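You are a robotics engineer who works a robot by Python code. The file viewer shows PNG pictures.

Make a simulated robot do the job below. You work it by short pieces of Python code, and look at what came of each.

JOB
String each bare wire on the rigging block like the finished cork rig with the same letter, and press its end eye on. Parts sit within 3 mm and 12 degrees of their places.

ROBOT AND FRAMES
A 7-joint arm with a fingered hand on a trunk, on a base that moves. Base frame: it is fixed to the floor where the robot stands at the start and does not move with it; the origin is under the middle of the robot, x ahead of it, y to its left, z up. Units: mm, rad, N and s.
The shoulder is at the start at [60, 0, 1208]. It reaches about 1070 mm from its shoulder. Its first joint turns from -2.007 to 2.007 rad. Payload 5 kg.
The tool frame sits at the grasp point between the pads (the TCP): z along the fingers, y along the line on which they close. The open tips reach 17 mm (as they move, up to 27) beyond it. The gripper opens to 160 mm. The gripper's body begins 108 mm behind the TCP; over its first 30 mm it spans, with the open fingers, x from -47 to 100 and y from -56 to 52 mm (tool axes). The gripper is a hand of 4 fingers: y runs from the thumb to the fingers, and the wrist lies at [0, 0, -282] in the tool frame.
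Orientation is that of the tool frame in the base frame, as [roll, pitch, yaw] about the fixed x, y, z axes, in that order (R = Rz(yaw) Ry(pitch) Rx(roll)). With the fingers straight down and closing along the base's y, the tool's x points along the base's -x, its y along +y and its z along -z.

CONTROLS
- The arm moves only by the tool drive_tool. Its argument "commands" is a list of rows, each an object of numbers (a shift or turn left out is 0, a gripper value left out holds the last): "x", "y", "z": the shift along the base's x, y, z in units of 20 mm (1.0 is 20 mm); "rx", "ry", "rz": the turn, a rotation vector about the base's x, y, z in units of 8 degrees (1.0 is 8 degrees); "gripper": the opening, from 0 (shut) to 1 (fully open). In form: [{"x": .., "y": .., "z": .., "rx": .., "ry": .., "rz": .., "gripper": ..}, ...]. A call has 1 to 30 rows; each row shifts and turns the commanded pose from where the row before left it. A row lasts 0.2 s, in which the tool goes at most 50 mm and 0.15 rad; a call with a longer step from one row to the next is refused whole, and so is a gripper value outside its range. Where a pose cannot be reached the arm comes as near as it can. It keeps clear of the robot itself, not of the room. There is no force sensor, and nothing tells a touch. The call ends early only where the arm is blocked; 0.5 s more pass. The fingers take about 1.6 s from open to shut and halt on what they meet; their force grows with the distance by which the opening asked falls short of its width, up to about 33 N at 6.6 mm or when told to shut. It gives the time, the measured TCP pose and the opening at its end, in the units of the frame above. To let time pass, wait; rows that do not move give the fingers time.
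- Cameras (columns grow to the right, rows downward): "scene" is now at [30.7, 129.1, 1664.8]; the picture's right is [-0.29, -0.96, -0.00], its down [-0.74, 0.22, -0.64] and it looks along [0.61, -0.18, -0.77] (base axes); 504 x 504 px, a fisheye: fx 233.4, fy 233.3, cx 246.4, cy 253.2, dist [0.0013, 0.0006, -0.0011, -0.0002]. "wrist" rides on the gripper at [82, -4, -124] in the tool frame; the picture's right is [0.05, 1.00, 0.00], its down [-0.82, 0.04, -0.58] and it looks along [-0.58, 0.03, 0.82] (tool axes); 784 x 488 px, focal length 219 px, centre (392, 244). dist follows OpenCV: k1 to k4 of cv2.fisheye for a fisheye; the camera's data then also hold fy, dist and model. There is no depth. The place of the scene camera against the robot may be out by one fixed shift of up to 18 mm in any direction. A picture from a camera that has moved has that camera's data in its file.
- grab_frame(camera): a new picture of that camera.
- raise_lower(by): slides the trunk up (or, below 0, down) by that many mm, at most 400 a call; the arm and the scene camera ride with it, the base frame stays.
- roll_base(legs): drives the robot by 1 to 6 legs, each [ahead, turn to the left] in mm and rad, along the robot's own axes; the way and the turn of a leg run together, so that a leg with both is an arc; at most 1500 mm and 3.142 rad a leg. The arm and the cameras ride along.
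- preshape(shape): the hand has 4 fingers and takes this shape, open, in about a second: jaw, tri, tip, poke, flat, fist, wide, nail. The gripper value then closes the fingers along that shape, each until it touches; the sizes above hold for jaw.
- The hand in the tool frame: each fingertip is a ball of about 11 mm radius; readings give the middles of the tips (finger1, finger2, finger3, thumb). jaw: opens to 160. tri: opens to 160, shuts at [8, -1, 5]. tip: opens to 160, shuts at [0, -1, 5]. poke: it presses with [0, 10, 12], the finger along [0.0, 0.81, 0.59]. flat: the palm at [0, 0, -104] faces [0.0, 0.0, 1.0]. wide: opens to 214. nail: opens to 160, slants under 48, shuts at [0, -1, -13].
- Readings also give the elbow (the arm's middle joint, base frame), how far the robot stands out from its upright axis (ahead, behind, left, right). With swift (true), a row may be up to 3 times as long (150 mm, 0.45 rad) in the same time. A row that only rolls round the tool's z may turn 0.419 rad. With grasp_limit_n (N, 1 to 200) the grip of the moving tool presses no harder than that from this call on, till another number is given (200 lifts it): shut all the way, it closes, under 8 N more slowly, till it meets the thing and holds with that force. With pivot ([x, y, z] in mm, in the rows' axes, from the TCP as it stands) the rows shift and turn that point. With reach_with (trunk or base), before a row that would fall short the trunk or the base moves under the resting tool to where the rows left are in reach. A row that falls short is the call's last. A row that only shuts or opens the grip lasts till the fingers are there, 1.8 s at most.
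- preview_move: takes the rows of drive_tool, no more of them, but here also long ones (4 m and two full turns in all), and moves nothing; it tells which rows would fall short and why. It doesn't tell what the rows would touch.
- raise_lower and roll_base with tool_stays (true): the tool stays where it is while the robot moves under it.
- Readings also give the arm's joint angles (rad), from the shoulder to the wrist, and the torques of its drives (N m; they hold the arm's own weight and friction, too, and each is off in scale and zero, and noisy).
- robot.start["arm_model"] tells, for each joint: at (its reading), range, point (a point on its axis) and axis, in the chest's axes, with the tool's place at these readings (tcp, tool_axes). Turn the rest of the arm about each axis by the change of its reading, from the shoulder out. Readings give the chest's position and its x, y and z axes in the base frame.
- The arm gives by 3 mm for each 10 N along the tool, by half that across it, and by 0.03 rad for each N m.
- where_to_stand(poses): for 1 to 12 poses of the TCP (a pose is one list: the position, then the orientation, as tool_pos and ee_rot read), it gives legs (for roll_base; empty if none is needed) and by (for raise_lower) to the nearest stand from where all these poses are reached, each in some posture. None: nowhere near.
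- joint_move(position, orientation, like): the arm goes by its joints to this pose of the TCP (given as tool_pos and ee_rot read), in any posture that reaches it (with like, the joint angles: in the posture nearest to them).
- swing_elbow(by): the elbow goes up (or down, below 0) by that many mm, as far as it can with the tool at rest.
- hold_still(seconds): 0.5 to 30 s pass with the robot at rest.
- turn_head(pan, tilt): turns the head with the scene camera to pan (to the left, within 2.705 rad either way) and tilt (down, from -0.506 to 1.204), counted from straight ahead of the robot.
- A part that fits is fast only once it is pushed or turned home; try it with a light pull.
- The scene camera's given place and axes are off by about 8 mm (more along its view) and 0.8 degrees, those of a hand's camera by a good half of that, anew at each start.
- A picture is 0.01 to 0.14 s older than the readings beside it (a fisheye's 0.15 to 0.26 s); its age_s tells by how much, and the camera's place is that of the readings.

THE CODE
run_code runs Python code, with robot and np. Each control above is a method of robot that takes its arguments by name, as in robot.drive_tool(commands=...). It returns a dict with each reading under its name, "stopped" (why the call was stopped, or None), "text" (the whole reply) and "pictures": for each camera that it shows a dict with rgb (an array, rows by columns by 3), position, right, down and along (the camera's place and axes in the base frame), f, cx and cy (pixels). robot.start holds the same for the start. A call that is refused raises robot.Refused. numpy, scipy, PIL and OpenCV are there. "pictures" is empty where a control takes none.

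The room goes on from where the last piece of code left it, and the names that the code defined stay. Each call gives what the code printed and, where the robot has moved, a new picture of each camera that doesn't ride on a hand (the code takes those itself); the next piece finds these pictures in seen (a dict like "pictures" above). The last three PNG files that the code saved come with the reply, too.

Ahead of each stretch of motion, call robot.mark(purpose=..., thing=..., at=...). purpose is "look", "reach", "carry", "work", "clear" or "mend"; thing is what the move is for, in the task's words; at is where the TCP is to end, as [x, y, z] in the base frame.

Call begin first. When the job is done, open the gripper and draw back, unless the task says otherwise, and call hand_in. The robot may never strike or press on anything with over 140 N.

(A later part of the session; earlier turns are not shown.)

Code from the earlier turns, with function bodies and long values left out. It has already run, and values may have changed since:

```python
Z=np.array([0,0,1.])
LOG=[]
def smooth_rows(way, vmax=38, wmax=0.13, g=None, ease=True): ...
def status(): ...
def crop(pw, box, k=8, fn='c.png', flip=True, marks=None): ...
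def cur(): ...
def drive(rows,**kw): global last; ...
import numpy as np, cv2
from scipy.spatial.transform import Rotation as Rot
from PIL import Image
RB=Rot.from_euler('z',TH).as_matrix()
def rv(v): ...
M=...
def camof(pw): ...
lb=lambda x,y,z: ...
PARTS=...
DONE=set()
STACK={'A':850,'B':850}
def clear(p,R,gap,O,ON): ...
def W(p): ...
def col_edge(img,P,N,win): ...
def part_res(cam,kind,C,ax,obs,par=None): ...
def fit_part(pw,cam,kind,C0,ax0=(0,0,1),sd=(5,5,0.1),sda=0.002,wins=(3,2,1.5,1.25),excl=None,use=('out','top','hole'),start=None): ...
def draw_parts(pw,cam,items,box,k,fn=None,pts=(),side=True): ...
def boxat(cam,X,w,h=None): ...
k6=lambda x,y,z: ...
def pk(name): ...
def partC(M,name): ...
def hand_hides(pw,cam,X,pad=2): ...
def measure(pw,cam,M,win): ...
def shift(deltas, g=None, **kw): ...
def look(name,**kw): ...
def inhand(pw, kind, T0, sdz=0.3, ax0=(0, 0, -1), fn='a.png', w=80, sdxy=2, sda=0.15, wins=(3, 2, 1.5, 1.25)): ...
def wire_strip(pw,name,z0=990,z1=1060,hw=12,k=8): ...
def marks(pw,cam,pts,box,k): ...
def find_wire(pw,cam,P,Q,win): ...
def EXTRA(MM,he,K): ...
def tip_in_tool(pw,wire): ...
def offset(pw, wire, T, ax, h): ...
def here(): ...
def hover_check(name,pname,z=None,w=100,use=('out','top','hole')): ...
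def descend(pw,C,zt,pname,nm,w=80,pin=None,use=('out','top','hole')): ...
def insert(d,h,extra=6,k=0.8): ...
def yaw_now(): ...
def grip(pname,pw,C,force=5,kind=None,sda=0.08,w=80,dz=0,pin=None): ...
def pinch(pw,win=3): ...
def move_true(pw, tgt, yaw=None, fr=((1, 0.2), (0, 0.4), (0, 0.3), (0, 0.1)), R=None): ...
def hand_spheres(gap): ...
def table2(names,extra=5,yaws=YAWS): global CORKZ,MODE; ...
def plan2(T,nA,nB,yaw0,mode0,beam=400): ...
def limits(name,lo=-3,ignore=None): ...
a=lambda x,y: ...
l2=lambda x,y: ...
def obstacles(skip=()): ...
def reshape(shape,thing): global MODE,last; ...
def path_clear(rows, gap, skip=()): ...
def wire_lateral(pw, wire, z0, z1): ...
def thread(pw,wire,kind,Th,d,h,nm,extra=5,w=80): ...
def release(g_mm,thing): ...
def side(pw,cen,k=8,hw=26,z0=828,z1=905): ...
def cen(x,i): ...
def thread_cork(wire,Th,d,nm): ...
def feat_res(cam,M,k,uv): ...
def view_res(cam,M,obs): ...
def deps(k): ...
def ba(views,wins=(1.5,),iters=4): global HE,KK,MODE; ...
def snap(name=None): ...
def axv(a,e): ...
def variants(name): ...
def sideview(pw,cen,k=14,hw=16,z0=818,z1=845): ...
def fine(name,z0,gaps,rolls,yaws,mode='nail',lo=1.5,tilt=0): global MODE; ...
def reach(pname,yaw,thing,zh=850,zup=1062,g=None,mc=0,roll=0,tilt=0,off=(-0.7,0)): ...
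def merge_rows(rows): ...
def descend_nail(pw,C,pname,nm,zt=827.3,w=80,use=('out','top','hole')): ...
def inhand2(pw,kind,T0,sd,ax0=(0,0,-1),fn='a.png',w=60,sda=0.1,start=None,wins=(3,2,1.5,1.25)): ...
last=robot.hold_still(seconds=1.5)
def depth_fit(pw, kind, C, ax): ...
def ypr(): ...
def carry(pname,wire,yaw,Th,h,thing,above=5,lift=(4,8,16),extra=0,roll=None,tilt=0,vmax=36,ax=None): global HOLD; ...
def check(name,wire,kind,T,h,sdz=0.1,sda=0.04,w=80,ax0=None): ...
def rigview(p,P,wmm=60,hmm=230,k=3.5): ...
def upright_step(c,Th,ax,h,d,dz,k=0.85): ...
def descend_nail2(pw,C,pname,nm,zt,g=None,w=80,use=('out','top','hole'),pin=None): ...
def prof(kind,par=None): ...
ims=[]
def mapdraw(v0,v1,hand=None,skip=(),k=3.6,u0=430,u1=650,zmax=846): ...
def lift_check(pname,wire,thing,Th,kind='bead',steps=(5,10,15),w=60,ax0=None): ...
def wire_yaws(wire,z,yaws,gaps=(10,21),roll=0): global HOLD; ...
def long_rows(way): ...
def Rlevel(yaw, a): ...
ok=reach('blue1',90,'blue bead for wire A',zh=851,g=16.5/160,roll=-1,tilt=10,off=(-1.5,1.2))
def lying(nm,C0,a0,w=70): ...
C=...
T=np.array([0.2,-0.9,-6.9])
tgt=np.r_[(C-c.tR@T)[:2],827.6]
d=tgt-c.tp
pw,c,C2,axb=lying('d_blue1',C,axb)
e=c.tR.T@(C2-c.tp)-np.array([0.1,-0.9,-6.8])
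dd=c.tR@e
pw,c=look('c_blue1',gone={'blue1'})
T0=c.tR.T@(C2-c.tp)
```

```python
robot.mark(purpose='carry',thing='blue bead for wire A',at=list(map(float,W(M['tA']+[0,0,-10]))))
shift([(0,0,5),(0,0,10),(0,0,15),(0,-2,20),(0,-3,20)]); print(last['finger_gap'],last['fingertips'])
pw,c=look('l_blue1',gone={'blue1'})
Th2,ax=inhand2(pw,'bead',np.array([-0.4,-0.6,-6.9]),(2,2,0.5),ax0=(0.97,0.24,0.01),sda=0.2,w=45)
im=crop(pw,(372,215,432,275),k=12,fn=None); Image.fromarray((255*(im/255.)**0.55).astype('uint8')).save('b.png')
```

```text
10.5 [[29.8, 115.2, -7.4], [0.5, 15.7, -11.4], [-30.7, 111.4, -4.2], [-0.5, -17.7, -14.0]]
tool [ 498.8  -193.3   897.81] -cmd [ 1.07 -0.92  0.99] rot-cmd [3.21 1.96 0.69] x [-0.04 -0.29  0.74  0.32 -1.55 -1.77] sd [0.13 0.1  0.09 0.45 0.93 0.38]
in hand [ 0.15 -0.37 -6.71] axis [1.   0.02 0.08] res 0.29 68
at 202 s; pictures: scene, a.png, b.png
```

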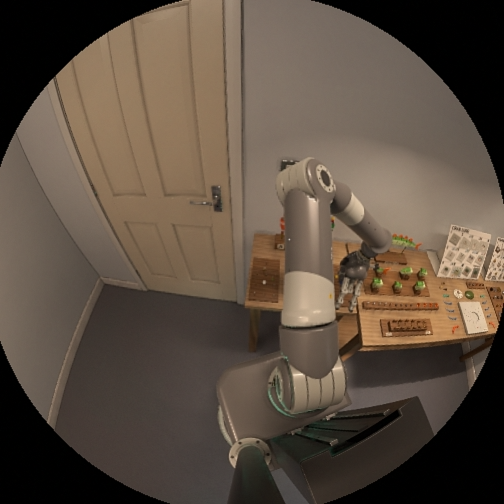

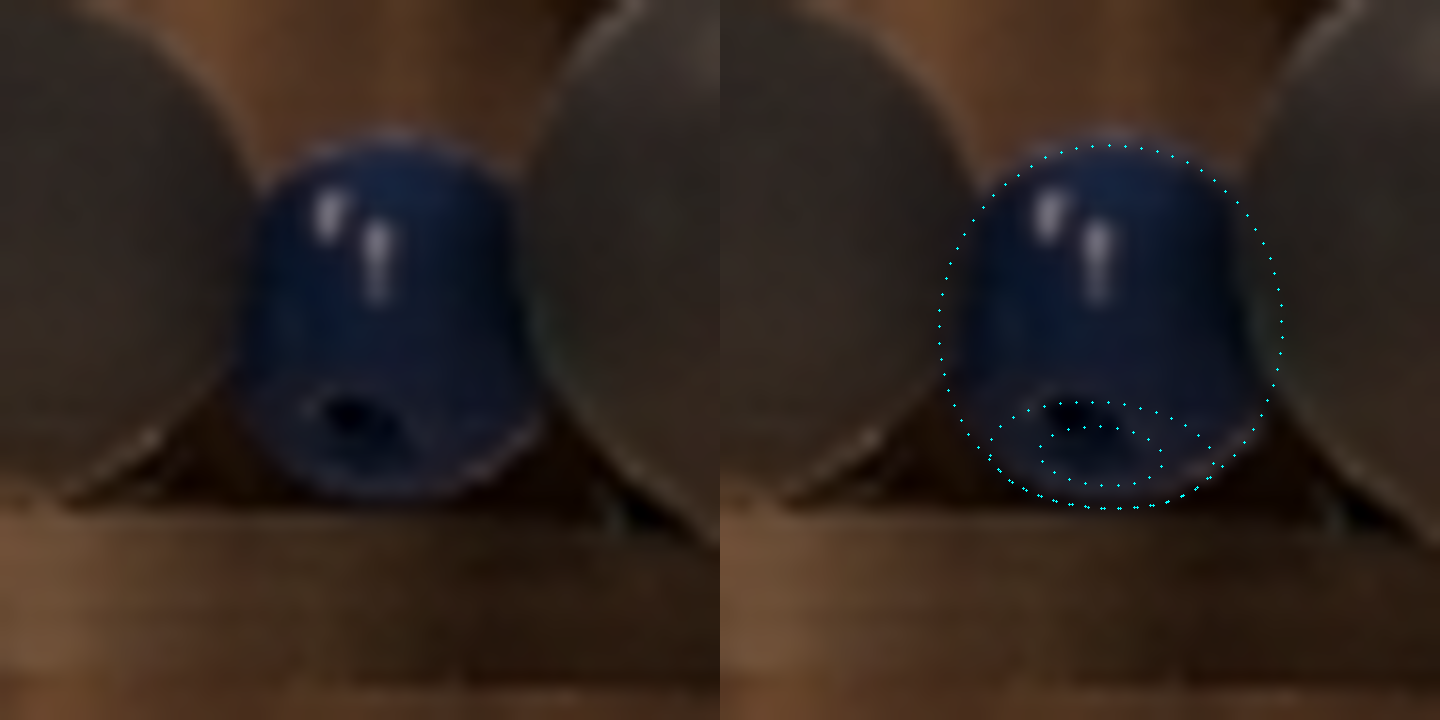

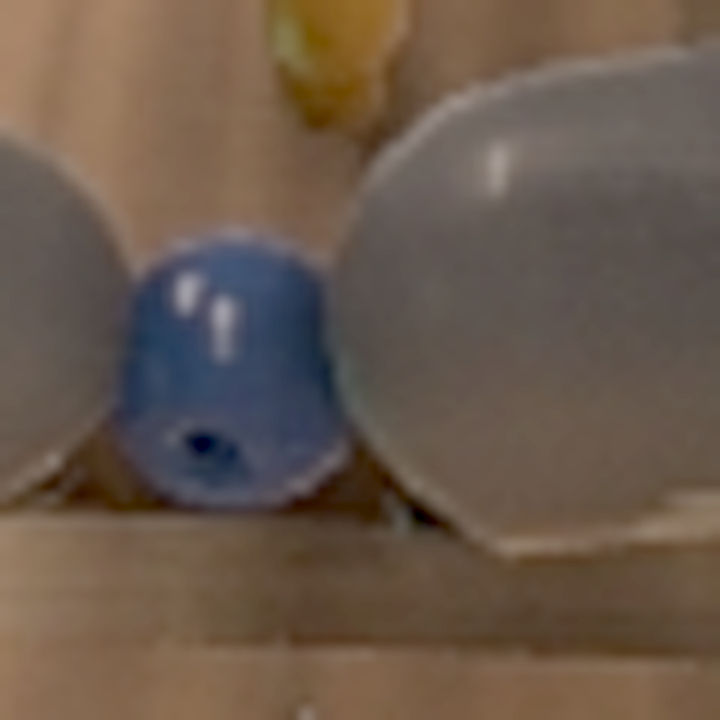

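```python
S,N=hand_spheres(10); print([(n,s.round()) for s,n in zip(S,N) if n in('palm','camera')])
_hs3=hand_spheres
def hand_spheres(gap):
    S,N=_hs3(gap); ex=[[0,0,z,58] for z in range(-170,-330,-30)]
    return np.vstack([S,ex]),N+['palm']*len(ex)
a_=np.array([0.98,0.17,-0.02]); a_/=np.linalg.norm(a_); Th=np.array([-0.3,-0.5,-6.9])
RL=Rlevel(90,a_); R0=RB.T@cur()[1]; rr=Rot.from_matrix(RL@R0.T).as_rotvec(); Ri=lambda f:rv(rr*f)@R0
end=M['tA']+[0,0,1.1+7+6]-RL@Th-np.array([1.0,-0.5,0.3]); print(end,RL,np.degrees(np.linalg.norm(rr)))
p=here()
way=[(np.array([499,-196,985]),Ri(0.05)),(np.array([500,-180,1050]),Ri(0.2)),(np.array([501,-130,1074]),Ri(0.42)),(np.array([503,-50,1078]),Ri(0.75)),(np.r_[end[:2],1072],Ri(0.96)),(end+[0,0,11],Ri(1))]
rows=smooth_rows([(W(a),RB@R) for a,R in way],vmax=32,wmax=0.11)
HOLD=True; cl=path_clear(rows,10); HOLD=False
rows+=[{'z':-6/20},{'z':-3.5/20},{'z':-1.5/20}]
print(len(rows),cl,robot.preview_move(commands=rows)['text'])
O,ON=obstacles(()); k=~((np.linalg.norm(O[:,:2]-M['tA'][:2],axis=1)<2)&(O[:,4]<2)); HOLD=True
print([clear(end-[0,0,z],RL,g,O[k],[n for n,a in zip(ON,k) if a]) for z in (0,23) for g in (10,22)]); HOLD=False
```

```text
array([   0.,  -32., -137.,   26.])), ('palm', array([   0.,  -32., -142.,   26.])), ('palm', array([   0.,  -32., -147.,   26.])), ('palm', array([   0.,  -32., -152.,   26.])), ('palm', array([   0.,  -32., -156.,   26.])), ('palm', array([   0.,  -32., -161.,   26.])), ('palm', array([   0.,  -32., -166.,   26.])), ('palm', array([   0.,  -32., -171.,   26.])), ('palm', array([   0.,  -32., -176.,   26.])), ('palm', array([   0.,  -32., -181.,   26.])), ('palm', array([   0.,  -32., -186.,   26.])), ('palm', array([   0.,  -32., -191.,   26.])), ('palm', array([   0.,  -32., -196.,   26.])), ('palm',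 array([   0.,  -32., -201.,   26.])), ('palm', array([   0.,  -32., -205.,   26.])), ('palm', array([   0.,  -32., -210.,   26.])), ('palm', array([   0.,  -32., -215.,   26.])), ('palm', array([   0.,  -32., -220.,   26.])), ('palm', array([   0.,  -32., -225.,   26.])), ('palm', array([   0.,  -32., -230.,   26.])), ('palm', array([   0.,    0., -127.,   26.])), ('palm', array([   0.,    0., -132.,   26.])), ('palm', array([   0.,    0., -137.,   26.])), ('palm', array([   0.,    0., -142.,   26.])), ('palm', array([   0.,    0., -147.,   26.])), ('palm', array([   0.,    0., -152.,   26.])), ('palm', array([   0.,    0., -156.,   26.])), ('palm', array([   0.,    0., -161.,   26.])), ('palm', array([   0.,    0., -166.,   26.])), ('palm', array([   0.,    0., -171.,   26.])), ('palm', array([   0.,    0., -176.,   26.])), ('palm', array([   0.,    0., -181.,   26.])), ('palm', array([   0.,    0., -186.,   26.])), ('palm', array([   0.,    0., -191.,   26.])), ('palm', array([   0.,    0., -196.,   26.])), ('palm', array([   0.,    0., -201.,   26.])), ('palm', array([   0.,    0., -205.,   26.])), ('palm', array([   0.,    0., -210.,   26.])), ('palm', array([   0.,    0., -215.,   26.])), ('palm', array([   0.,    0., -220.,   26.])), ('palm', array([   0.,    0., -225.,   26.])), ('palm', array([   0.,    0., -230.,   26.])), ('palm', array([   0.,   32., -127.,   26.])), ('palm', array([   0.,   32., -132.,   26.])), ('palm', array([   0.,   32., -137.,   26.])), ('palm', array([   0.,   32., -142.,   26.])), ('palm', array([   0.,   32., -147.,   26.])), ('palm', array([   0.,   32., -152.,   26.])), ('palm', array([   0.,   32., -156.,   26.])), ('palm', array([   0.,   32., -161.,   26.])), ('palm', array([   0.,   32., -166.,   26.])), ('palm', array([   0.,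   32., -171.,   26.])), ('palm', array([   0.,   32., -176.,   26.])), ('palm', array([   0.,   32., -181.,   26.])), ('palm', array([   0.,   32., -186.,   26.])), ('palm', array([   0.,   32., -191.,   26.])), ('palm', array([   0.,   32., -196.,   26.])), ('palm', array([   0.,   32., -201.,   26.])), ('palm', array([   0.,   32., -205.,   26.])), ('palm', array([   0.,   32., -210.,   26.])), ('palm', array([   0.,   32., -215.,   26.])), ('palm', array([   0.,   32., -220.,   26.])), ('palm', array([   0.,   32., -225.,   26.])), ('palm', array([   0.,   32., -230.,   26.])), ('palm', array([  25.,  -32., -127.,   26.])), ('palm', array([  25.,  -32., -132.,   26.])), ('palm', array([  25.,  -32., -137.,   26.])), ('palm', array([  25.,  -32., -142.,   26.])), ('palm', array([  25.,  -32., -147.,   26.])), ('palm', array([  25.,  -32., -152.,   26.])), ('palm', array([  25.,  -32., -156.,   26.])), ('palm', array([  25.,  -32., -161.,   26.])), ('palm', array([  25.,  -32., -166.,   26.])), ('palm', array([  25.,  -32., -171.,   26.])), ('palm', array([  25.,  -32., -176.,   26.])), ('palm', array([  25.,  -32., -181.,   26.])), ('palm', array([  25.,  -32., -186.,   26.])), ('palm', array([  25.,  -32., -191.,   26.])), ('palm', array([  25.,  -32., -196.,   26.])), ('palm', array([  25.,  -32., -201.,   26.])), ('palm', array([  25.,  -32., -205.,   26.])), ('palm', array([  25.,  -32., -210.,   26.])), ('palm', array([  25.,  -32., -215.,   26.])), ('palm', array([  25.,  -32., -220.,   26.])), ('palm', array([  25.,  -32., -225.,   26.])), ('palm', array([  25.,  -32., -230.,   26.])), ('palm', array([  25.,    0., -127.,   26.])), ('palm', array([  25.,    0., -132.,   26.])), ('palm', array([  25.,    0., -137.,   26.])), ('palm', array([  25.,    0., -142.,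   26.])), ('palm', array([  25.,    0., -147.,   26.])), ('palm', array([  25.,    0., -152.,   26.])), ('palm', array([  25.,    0., -156.,   26.])), ('palm', array([  25.,    0., -161.,   26.])), ('palm', array([  25.,    0., -166.,   26.])), ('palm', array([  25.,    0., -171.,   26.])), ('palm', array([  25.,    0., -176.,   26.])), ('palm', array([  25.,    0., -181.,   26.])), ('palm', array([  25.,    0., -186.,   26.])), ('palm', array([  25.,    0., -191.,   26.])), ('palm', array([  25.,    0., -196.,   26.])), ('palm', array([  25.,    0., -201.,   26.])), ('palm', array([  25.,    0., -205.,   26.])), ('palm', array([  25.,    0., -210.,   26.])), ('palm', array([  25.,    0., -215.,   26.])), ('palm', array([  25.,    0., -220.,   26.])), ('palm', array([  25.,    0., -225.,   26.])), ('palm', array([  25.,    0., -230.,   26.])), ('palm', array([  25.,   32., -127.,   26.])), ('palm', array([  25.,   32., -132.,   26.])), ('palm', array([  25.,   32., -137.,   26.])), ('palm', array([  25.,   32., -142.,   26.])), ('palm', array([  25.,   32., -147.,   26.])), ('palm', array([  25.,   32., -152.,   26.])), ('palm', array([  25.,   32., -156.,   26.])), ('palm', array([  25.,   32., -161.,   26.])), ('palm', array([  25.,   32., -166.,   26.])), ('palm', array([  25.,   32., -171.,   26.])), ('palm', array([  25.,   32., -176.,   26.])), ('palm', array([  25.,   32., -181.,   26.])), ('palm', array([  25.,   32., -186.,   26.])), ('palm', array([  25.,   32., -191.,   26.])), ('palm', array([  25.,   32., -196.,   26.])), ('palm', array([  25.,   32., -201.,   26.])), ('palm', array([  25.,   32., -205.,   26.])), ('palm', array([  25.,   32., -210.,   26.])), ('palm', array([  25.,   32., -215.,   26.])), ('palm', array([  25.,   32., -220.,   26.])), ('palm',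 array([  25.,   32., -225.,   26.])), ('palm', array([  25.,   32., -230.,   26.])), ('camera', array([  50.,  -25., -132.,   22.])), ('camera', array([  54.,  -25., -132.,   22.])), ('camera', array([  59.,  -25., -132.,   22.])), ('camera', array([  63.,  -25., -132.,   22.])), ('camera', array([  68.,  -25., -132.,   22.])), ('camera', array([  72.,  -25., -132.,   22.])), ('camera', array([  76.,  -25., -132.,   22.])), ('camera', array([  81.,  -25., -132.,   22.])), ('camera', array([  85.,  -25., -132.,   22.])), ('camera', array([  50.,    0., -132.,   22.])), ('camera', array([  54.,    0., -132.,   22.])), ('camera', array([  59.,    0., -132.,   22.])), ('camera', array([  63.,    0., -132.,   22.])), ('camera', array([  68.,    0., -132.,   22.])), ('camera', array([  72.,    0., -132.,   22.])), ('camera', array([  76.,    0., -132.,   22.])), ('camera', array([  81.,    0., -132.,   22.])), ('camera', array([  85.,    0., -132.,   22.])), ('camera', array([  50.,   25., -132.,   22.])), ('camera', array([  54.,   25., -132.,   22.])), ('camera', array([  59.,   25., -132.,   22.])), ('camera', array([  63.,   25., -132.,   22.])), ('camera', array([  68.,   25., -132.,   22.])), ('camera', array([  72.,   25., -132.,   22.])), ('camera', array([  76.,   25., -132.,   22.])), ('camera', array([  81.,   25., -132.,   22.])), ('camera', array([  85.,   25., -132.,   22.]))]
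[ 503.27   -2.74 1040.59] [[ 0.17 -0.99 -0.  ]
 [-0.02 -0.   -1.  ]
 [ 0.99  0.17 -0.02]] 99.11806506460111
22 (np.float64(5.812325542144226), 'thumb', 'wireA', array([ 503.,   -3., 1052.])) every row is in reach
fingertips at the last pose, as now bent (base frame): [[364.0, -155.0, 1091.0], [452.0, -188.0, 1045.0], [358.0, -155.0, 1031.0], [483.0, -199.0, 1039.0]]
[(np.float64(24.313920082166938), 'thumb', 'wireA'), (np.float64(25.046566045324276), 'thumb', 'wireA'), (np.float64(2.73026082793114), 'thumb', 'wireA'), (np.float64(5.023521881875514), 'thumb', 'wireA')]
at 202 s; pictures: scene
```

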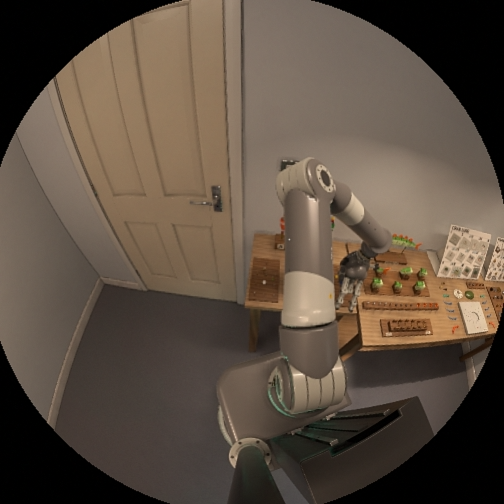

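```python
DONE.add('blue1')
drive(rows); status(); print(last['fingertips'])
pw,c=look('w_blue1')
Image.fromarray(pw['rgb'][::-1,::-1]).resize((1568,976),Image.LANCZOS).save('b.png')
Th2,ax=inhand2(pw,'bead',Th,(2,2,0.3),ax0=tuple(a_),sda=0.2,w=45)
```

```text
tcpB [ 503.27   -2.74 1040.59] rot [1.679, -1.396, -0.516] gap 10.4 q [-1.049, 1.778, -1.339, 1.813, -0.185, 1.388, 2.751] t 206.8
[[29.8, 115.2, -7.4], [0.5, 15.7, -11.4], [-30.7, 111.4, -4.2], [-0.5, -17.7, -14.0]]
tool [ 505.1    -2.69 1041.74] -cmd [1.83 0.05 1.15] rot-cmd [ 1.88  1.91 -1.32] x [ 0.62  0.16 -0.34  0.27 -0.25  0.05] sd [0.17 0.52 0.54 1.35 0.76 1.1 ]
in hand [ 0.01 -0.28 -6.87] axis [ 0.94 -0.06 -0.34] res 0.21 64
at 207 s; pictures: scene, b.png, a.png
```

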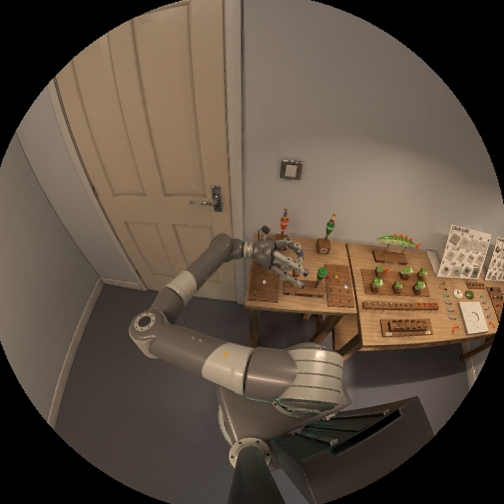

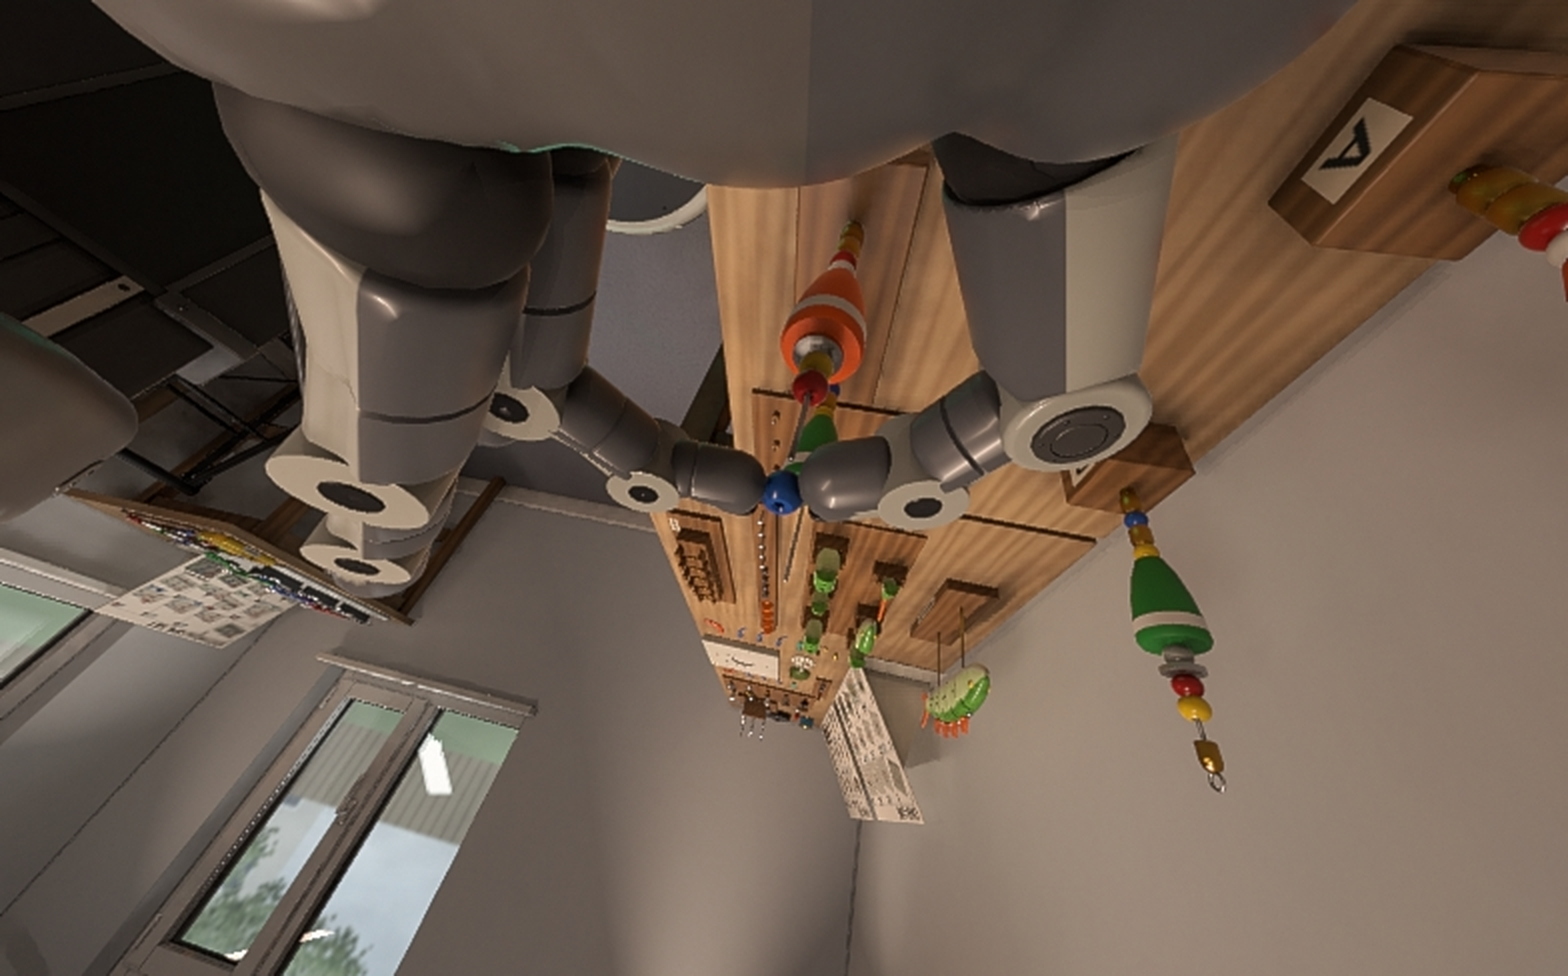

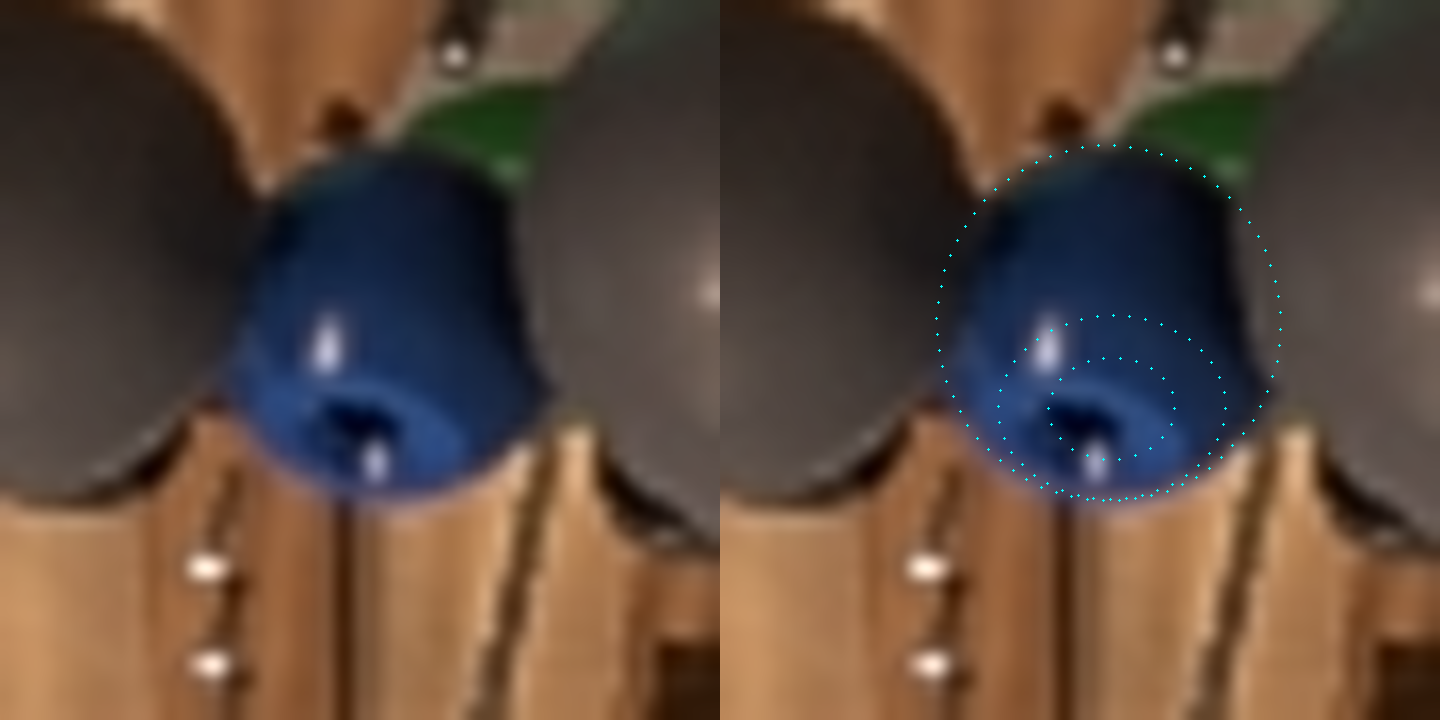

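```python
Th2,ax=inhand2(pw,'bead',np.array([0,-0.3,-6.85]),(1,1,0.1),ax0=(0.975,0.22,0.0),sda=0.06,w=45,wins=(1.25,1.0),fn='a.png')
d=offset(pw,'A',Th2,ax,12); print('offset',d,'bore in bench',c.tR@ax)
P=c.tp+c.tR@Th2; b=c.tp+c.tR@(Th2-ax*6)
draw_parts(pw,c,[('bead',P,c.tR@ax),('bead',np.r_[M['tA'][:2],STACK['A']-6],Z),('cork',np.r_[M['tA'][:2],935],Z)],boxat(c,M['tA']-[0,0,45],120),6,'b.png',pts=[(M['tA']-[0,0,z],(255,0,255)) for z in (0,10,20,30)]+[(M['tB']-[0,0,z],(255,0,255)) for z in (0,10,20,30)]+[(b,(0,255,0))])
print(pw['obs'].keys() if isinstance(pw['obs'],dict) else type(pw['obs']), [k for k in M.keys()])
```

```text
in hand [-0.21 -0.45 -6.84] axis [ 0.98  0.19 -0.  ] res 0.28 69
offset [-0.89 -0.59 -7.93] bore in bench [-0.02 -0.02  1.  ]
dict_keys([('top', 'trR', 2), ('bot', 'trR', 2), ('top', 'trR', 3), ('top', 'table', 0), ('top', 'table', 3), ('wire', 'wB')]) ['trL', 'trR', 'table', 'wA', 'wB', 'tip0', 'tip1', 'tip2', 'tip3', 'yelL1', 'wh1', 'wh2', 'redL', 'redR1', 'yelR', 'blue2', 'redR2', 'brassR1', 'brassR2', 'brassR3', 'discR', 'discL', 'ped', 'tA', 'tB', 'cA', 'cB', 'eb', 'yelL2', 'brassL']
at 207 s; pictures: a.png, b.png
```

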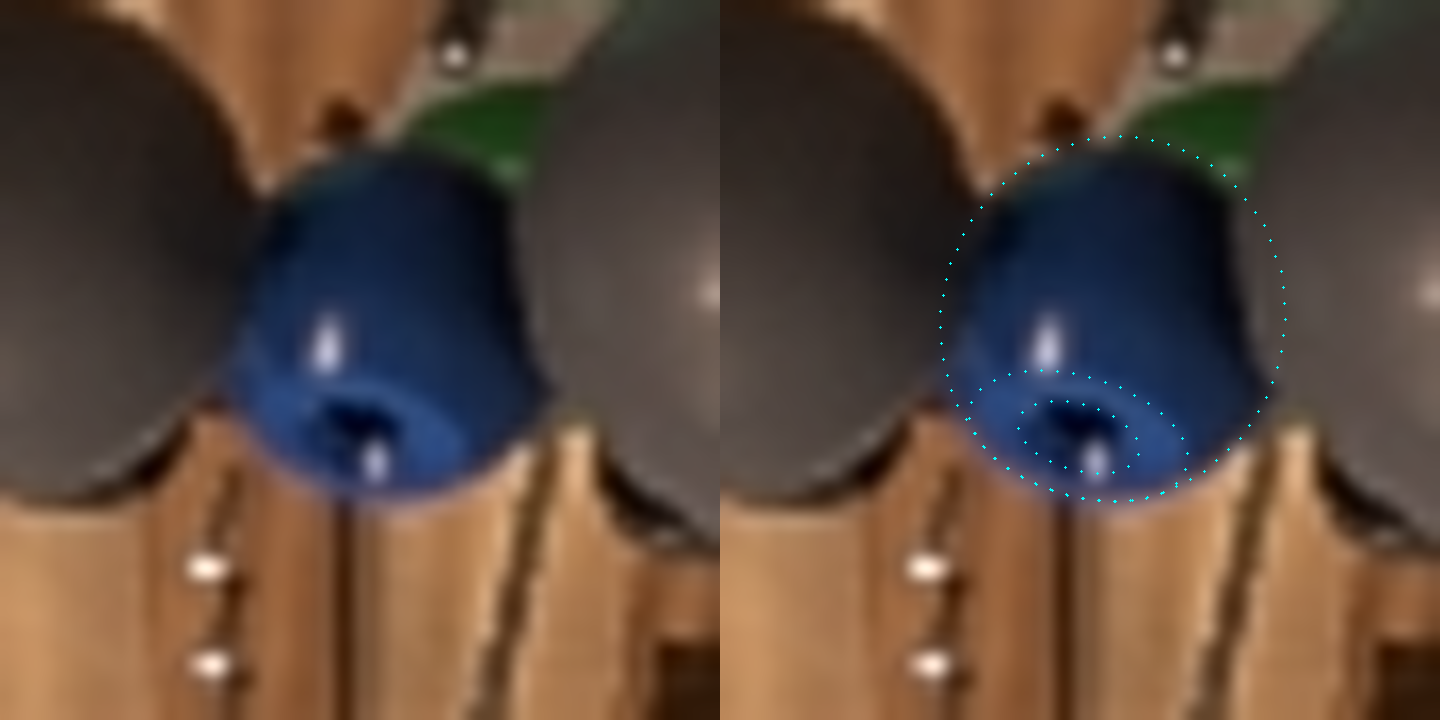

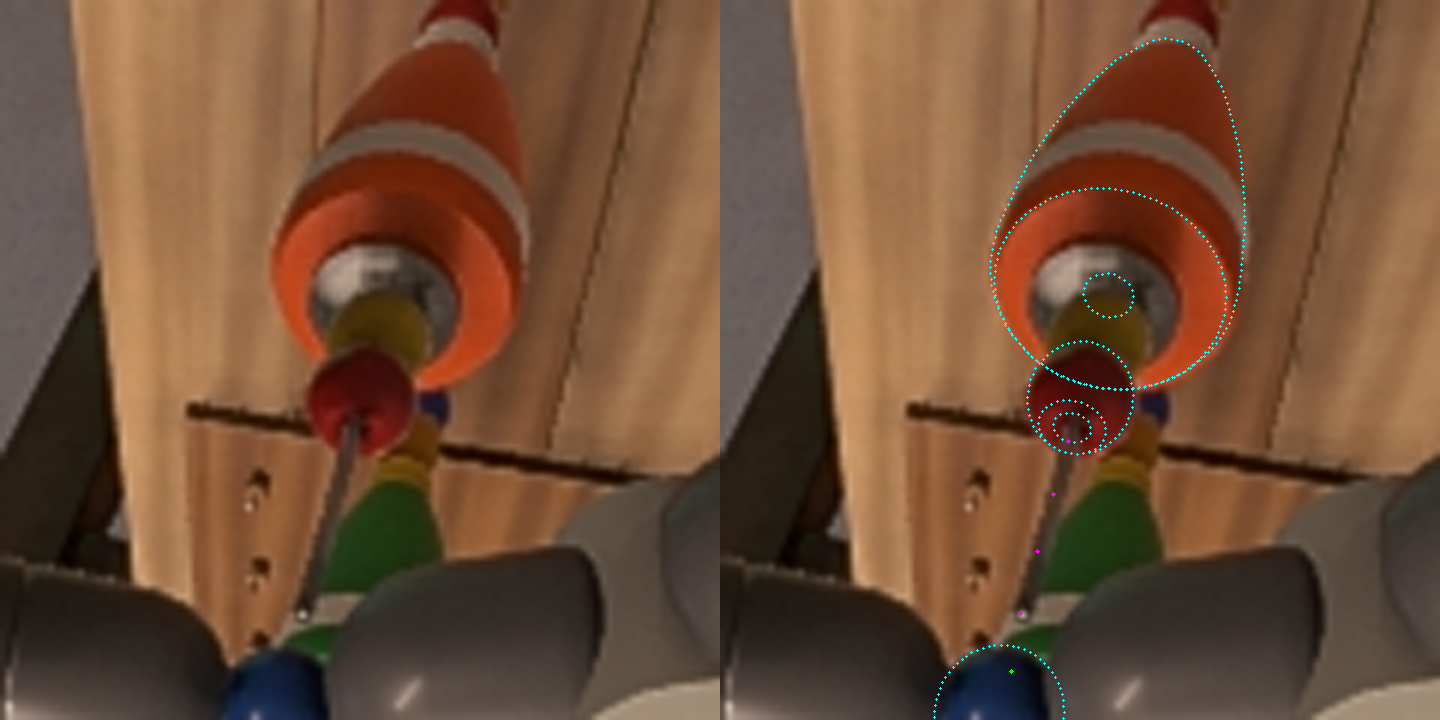

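```python
Th=np.array([-0.1,-0.45,-6.84]); axh=np.array([0.982,0.19,0.0])
def lcheck(nm):
    pw,c=look(nm)
    T2,ax=inhand2(pw,'bead',Th,(1,1,0.1),ax0=tuple(axh),sda=0.04,w=45,wins=(1.25,1.0),fn=None)
    d=offset(pw,'A',T2,ax,12); print('offset',d,'bore in bench',c.tR@ax,'gap',pw['gap'],'lateral',wire_lateral(pw,'A',998,1018))
    P=c.tp+c.tR@T2; b=c.tp+c.tR@(T2-ax*6)
    draw_parts(pw,c,[('bead',P,c.tR@ax),('bead',np.r_[M['tA'][:2],STACK['A']-6],Z),('cork',np.r_[M['tA'][:2],935],Z)],boxat(c,M['tA']-[0,0,22],120),6,'b.png',pts=[(M['tA']-[0,0,z],(255,0,255)) for z in (0,10,20,30)]+[(b,(0,255,0))])
    return pw,c,T2,ax,d
shift([(-0.55,-0.5,-3),(0,0,-2)])
pw,c,T2,ax,d=lcheck('w_blue1b')
```

```text
tool [ 504.65   -3.49 1035.34] -cmd [ 1.92 -0.25 -0.24] rot-cmd [ 1.69  1.09 -1.03] x [ 0.87  0.26 -0.58  0.67 -0.89  0.09] sd [0.16 0.54 0.53 1.36 0.75 1.12]
in hand [-0.18 -0.32 -6.84] axis [ 0.98  0.18 -0.  ] res 0.26 68
offset [-0.28  0.22 -1.61] bore in bench [-0.01 -0.02  1.  ] gap 10.4 lateral (-2.653327278924096, 1.2177582820604675, 0.01853871486087255, array([-0.99,  0.15,  0.  ]))
at 208 s; pictures: scene, b.png
```

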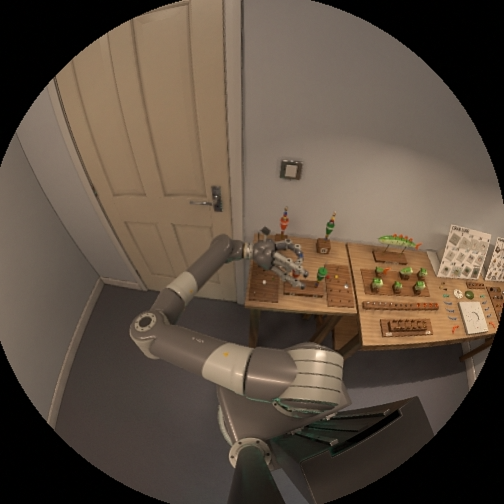

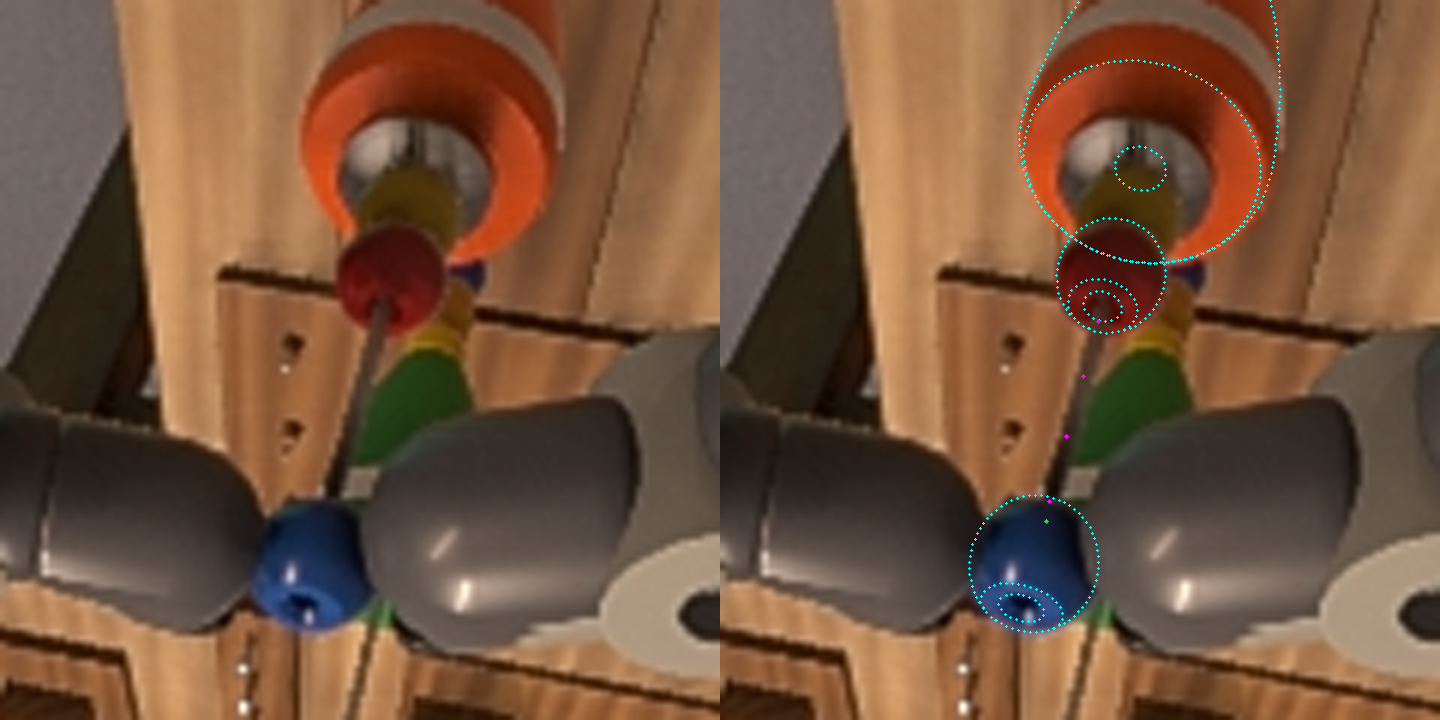

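```python
shift([(0.1,0.15,-2),(0,0,-3)])
pw,c,T2,ax,d=lcheck('w_blue1c'); import shutil; shutil.copy('b.png','a.png')
ez=(c.tp-RB.T@pw['cmd'][0])[2]
if np.linalg.norm(T2-Th)<0.7 and d[2]>2.3 and abs(last['finger_gap']-10.4)<1:
    rest=15.5-d[2]; shift([(0,0,-rest*k) for k in (0.3,0.4,0.3)])
    pw,c,T2,ax,d=lcheck('w_blue1d')
```

```text
tool [ 504.66   -2.71 1030.86] -cmd [1.84 0.38 0.27] rot-cmd [ 0.92  0.59 -0.13] x [ 0.63  0.35 -0.16  0.56 -0.12  1.39] sd [0.16 0.54 0.53 1.36 0.76 1.14]
in hand [ 0.1  -0.11 -6.83] axis [ 0.99  0.16 -0.04] res 0.25 73
offset [-0.03 -0.32  2.57] bore in bench [0.01 0.02 1.  ] gap 10.4 lateral (-1.5319650001924774, 0.3177119192685451, 0.07674284041244564, array([-0.99,  0.15,  0.  ]))
tool [ 504.37   -3.79 1018.65] -cmd [ 1.55 -0.7   1.  ] rot-cmd [ 1.78  1.44 -0.96] x [ 0.31  0.35 -0.35 -0.14 -0.82 -1.02] sd [0.15 0.53 0.51 1.36 0.75 1.13]
in hand [ 0.23 -0.32 -6.83] axis [ 0.98  0.17 -0.04] res 0.21 75
offset [-0.01  0.77 14.69] bore in bench [-0.    0.02  1.  ] gap 10.2 lateral (-1.2105571378336029, -0.5651117298471376, 0.10584635457700314, array([-0.99,  0.15,  0.  ]))
at 209 s; pictures: scene, a.png, b.png
```

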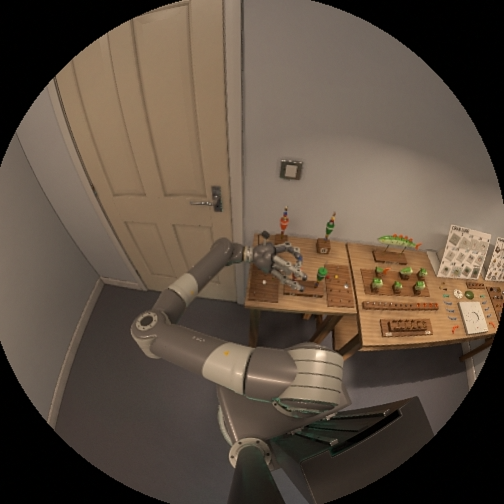

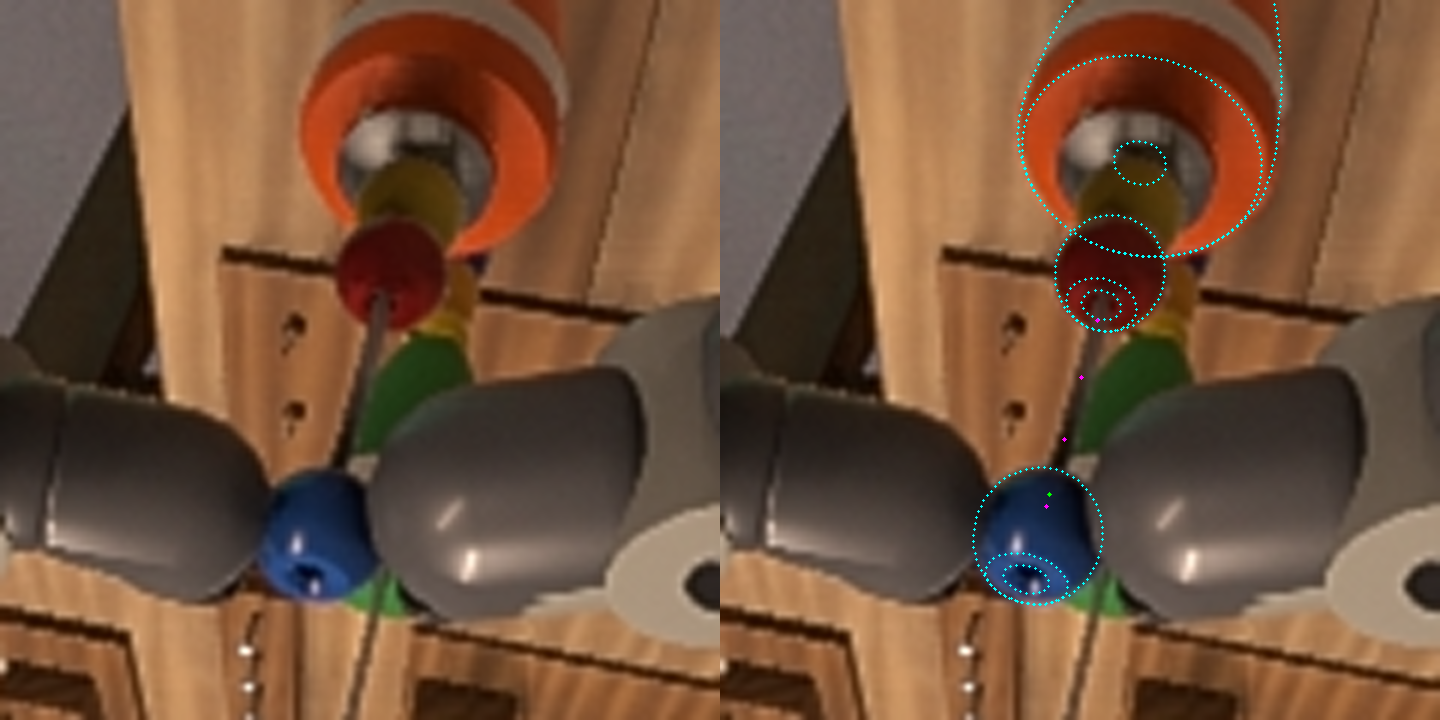

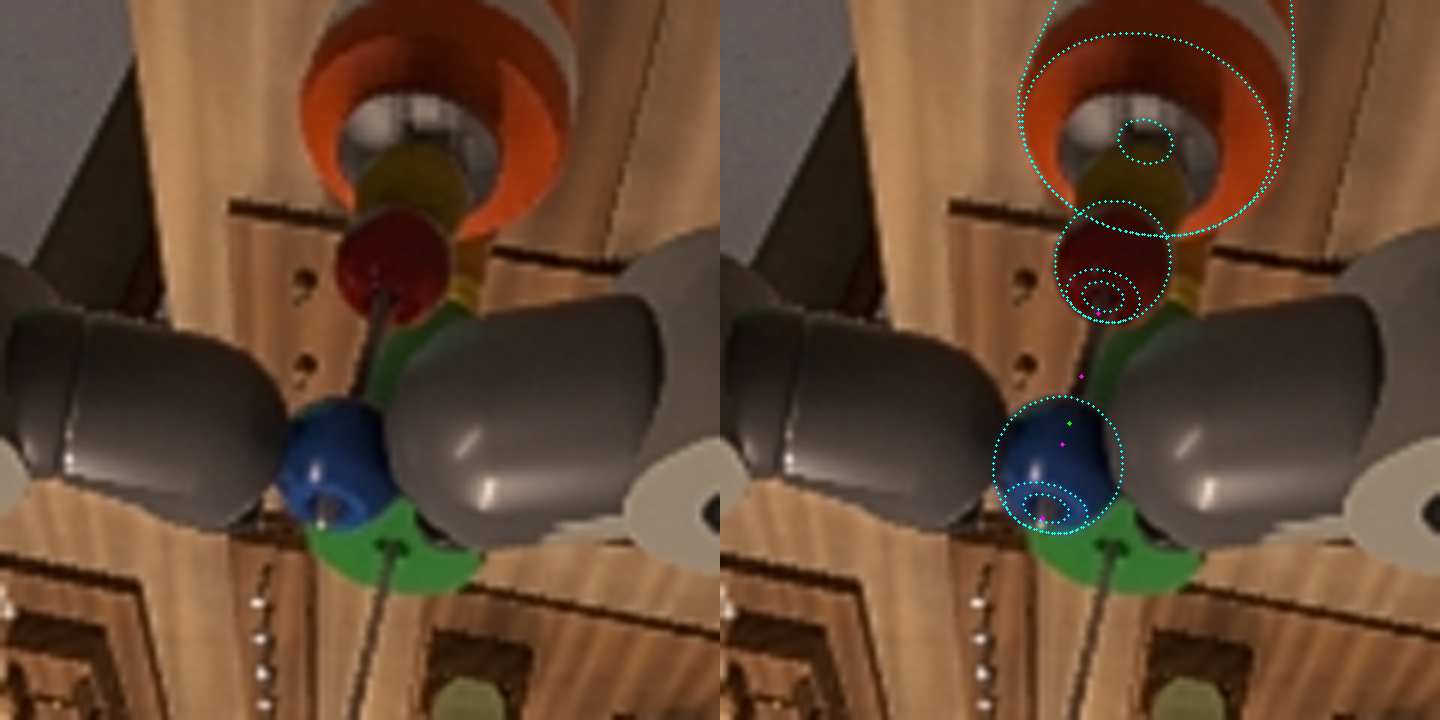

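```python
LG={p['name']:p for p in LOG if p.get('name') and 'x' in p}
def rect(p,P,zlo,zhi,wmm=20,k=12,grid=True,gam=0.7):
    c=camof(p); d=np.array(P)-c.o; d[2]=0; d/=np.linalg.norm(d); r=np.cross(d,Z)
    xs=np.arange(-wmm/2,wmm/2,1/k); zs=np.arange(zhi,zlo,-1/k)
    X=np.r_[P[:2],0]+xs[None,:,None]*r+zs[:,None,None]*Z
    uv=c.pr(X).astype(np.float32); im=cv2.remap(p['rgb'],uv[...,0],uv[...,1],cv2.INTER_CUBIC)
    im=(255*(im/255.)**gam).astype('uint8')
    if grid:
        for z in range(int(np.ceil(zlo/5)*5),int(zhi),5): y=int((zhi-z)*k); im[y,:8]=(0,255,255); cv2.putText(im,str(z),(10,y+4),0,0.35,(0,255,255))
        im[:10,len(xs)//2]=(0,255,255); im[-10:,len(xs)//2]=(0,255,255)
    dd=np.array(P)-c.o; cv2.putText(im,'%s %d %d'%(p['name'],np.degrees(np.arcsin(-dd[2]/np.linalg.norm(dd))),np.linalg.norm(dd)),(40,14),0,0.42,(255,255,255))
    return im
cand={}
for nm in ('eye1','eye2'):
    P=np.r_[PARTS[nm][1][:2],838]; L=[]
    for n,p in LG.items():
        cc=camof(p); uv=cc.pr(P[None])[0]; dd=P-cc.o
        if 15<uv[0]<769 and 15<uv[1]<473 and (cc.ray(uv[None])[0]@dd>0) and not hand_hides(p,cc,cc.ray(uv[None]),4)[0]: L.append((round(np.linalg.norm(dd)),round(np.degrees(np.arcsin(-dd[2]/np.linalg.norm(dd)))),n))
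    cand[nm]=sorted(L); print(nm,cand[nm][:24])
ims=[rect(LG[n],np.array([747,-155,1040.]),1020,1075,22,10) for n in ('w_blue1','w_blue1d')]+[rect(LG['L2'],np.array([747,v,1040.]),1020,1075,22,10) for v in (-155,56)]
Image.fromarray(np.hstack(ims)).save('a.png')
```

```text
eye1 [(120, 72, 'c_discL'), (120, 72, 'd_discL'), (142, 75, 'h_discL'), (149, 76, 'l_discL'), (151, 62, 'g6'), (152, 62, 'c_brassL'), (177, 62, 'h6'), (177, 62, 'h6b'), (180, 48, 'c_yelL1'), (180, 48, 'd_yelL1'), (187, 70, 'c_green'), (187, 70, 'd_green'), (191, 56, 'h4b'), (191, 57, 'h4'), (194, 36, 'c_yelL2'), (194, 36, 'd_yelL2'), (211, 43, 'h_yelL2'), (218, 50, 'H1'), (221, 74, 'h_green'), (221, 74, 'h_green2'), (232, 31, 'n2'), (237, 34, 'g3'), (248, 38, 'h3'), (251, 39, 'n1')]
eye2 [(122, 69, 'c_discL'), (122, 69, 'd_discL'), (134, 83, 'g6'), (135, 83, 'c_brassL'), (142, 70, 'g4'), (142, 71, 'c_wh1'), (143, 73, 'h_discL'), (150, 74, 'l_discL'), (158, 80, 'h6b'), (158, 81, 'h6'), (165, 74, 'h4b'), (166, 74, 'h4'), (187, 63, 'H1'), (199, 35, 'c_yelL2'), (199, 35, 'd_yelL2'), (200, 42, 'c_yelL1'), (201, 42, 'd_yelL1'), (210, 56, 'c_green'), (210, 56, 'd_green'), (216, 42, 'h_yelL2'), (240, 62, 'h_green'), (240, 62, 'h_green2'), (293, 84, 't_yelL2c'), (294, 84, 'r_yelL2')]
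Traceback (most recent call last):
  File "code148", line 20, in <module>
    ims=[rect(LG[n],np.array([747,-155,1040.]),1020,1075,22,10) for n in ('w_blue1','w_blue1d')]+[rect(LG['L2'],np.array([747,v,1040.]),1020,1075,22,10) for v in (-155,56)]
         ~~~~^^^^^^^^^^^^^^^^^^^^^^^^^^^^^^^^^^^^^^^^^^^^^^^^^^
  File "code148", line 9, in rect
    for z in range(int(np.ceil(zlo/5)*5),int(zhi),5): y=int((zhi-z)*k); im[y,:8]=(0,255,255); cv2.putText(im,str(z),(10,y+4),0,0.35,(0,255,255))
                                                                        ~~^^^^^^
IndexError: index 550 is out of bounds for axis 0 with size 550
at 209 s; pictures: none, as the robot has not moved
```

```python
ims=[rect(LG[n],np.array([747,-155,1040.]),1019,1075,22,10) for n in ('w_blue1','w_blue1d')]+[rect(LG['L2'],np.array([747,v,1040.]),1019,1075,22,10) for v in (-155,56)]
Image.fromarray(np.hstack(ims)).save('a.png')
i1=[rect(LG[n],np.r_[PARTS['eye1'][1][:2],838],818,861,18,11) for n in ('c_yelL1','d_yelL2','h_yelL2','H1','n2','g3','h3')]
i2=[rect(LG[n],np.r_[PARTS['eye2'][1][:2],838],818,861,18,11) for n in ('c_yelL1','d_yelL2','h_yelL2','H1','d_green','d_discL','g6')]
Image.fromarray(np.vstack([np.hstack(i1),np.hstack(i2)])).save('b.png')
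```

```text
at 209 s; pictures: a.png, b.png
```

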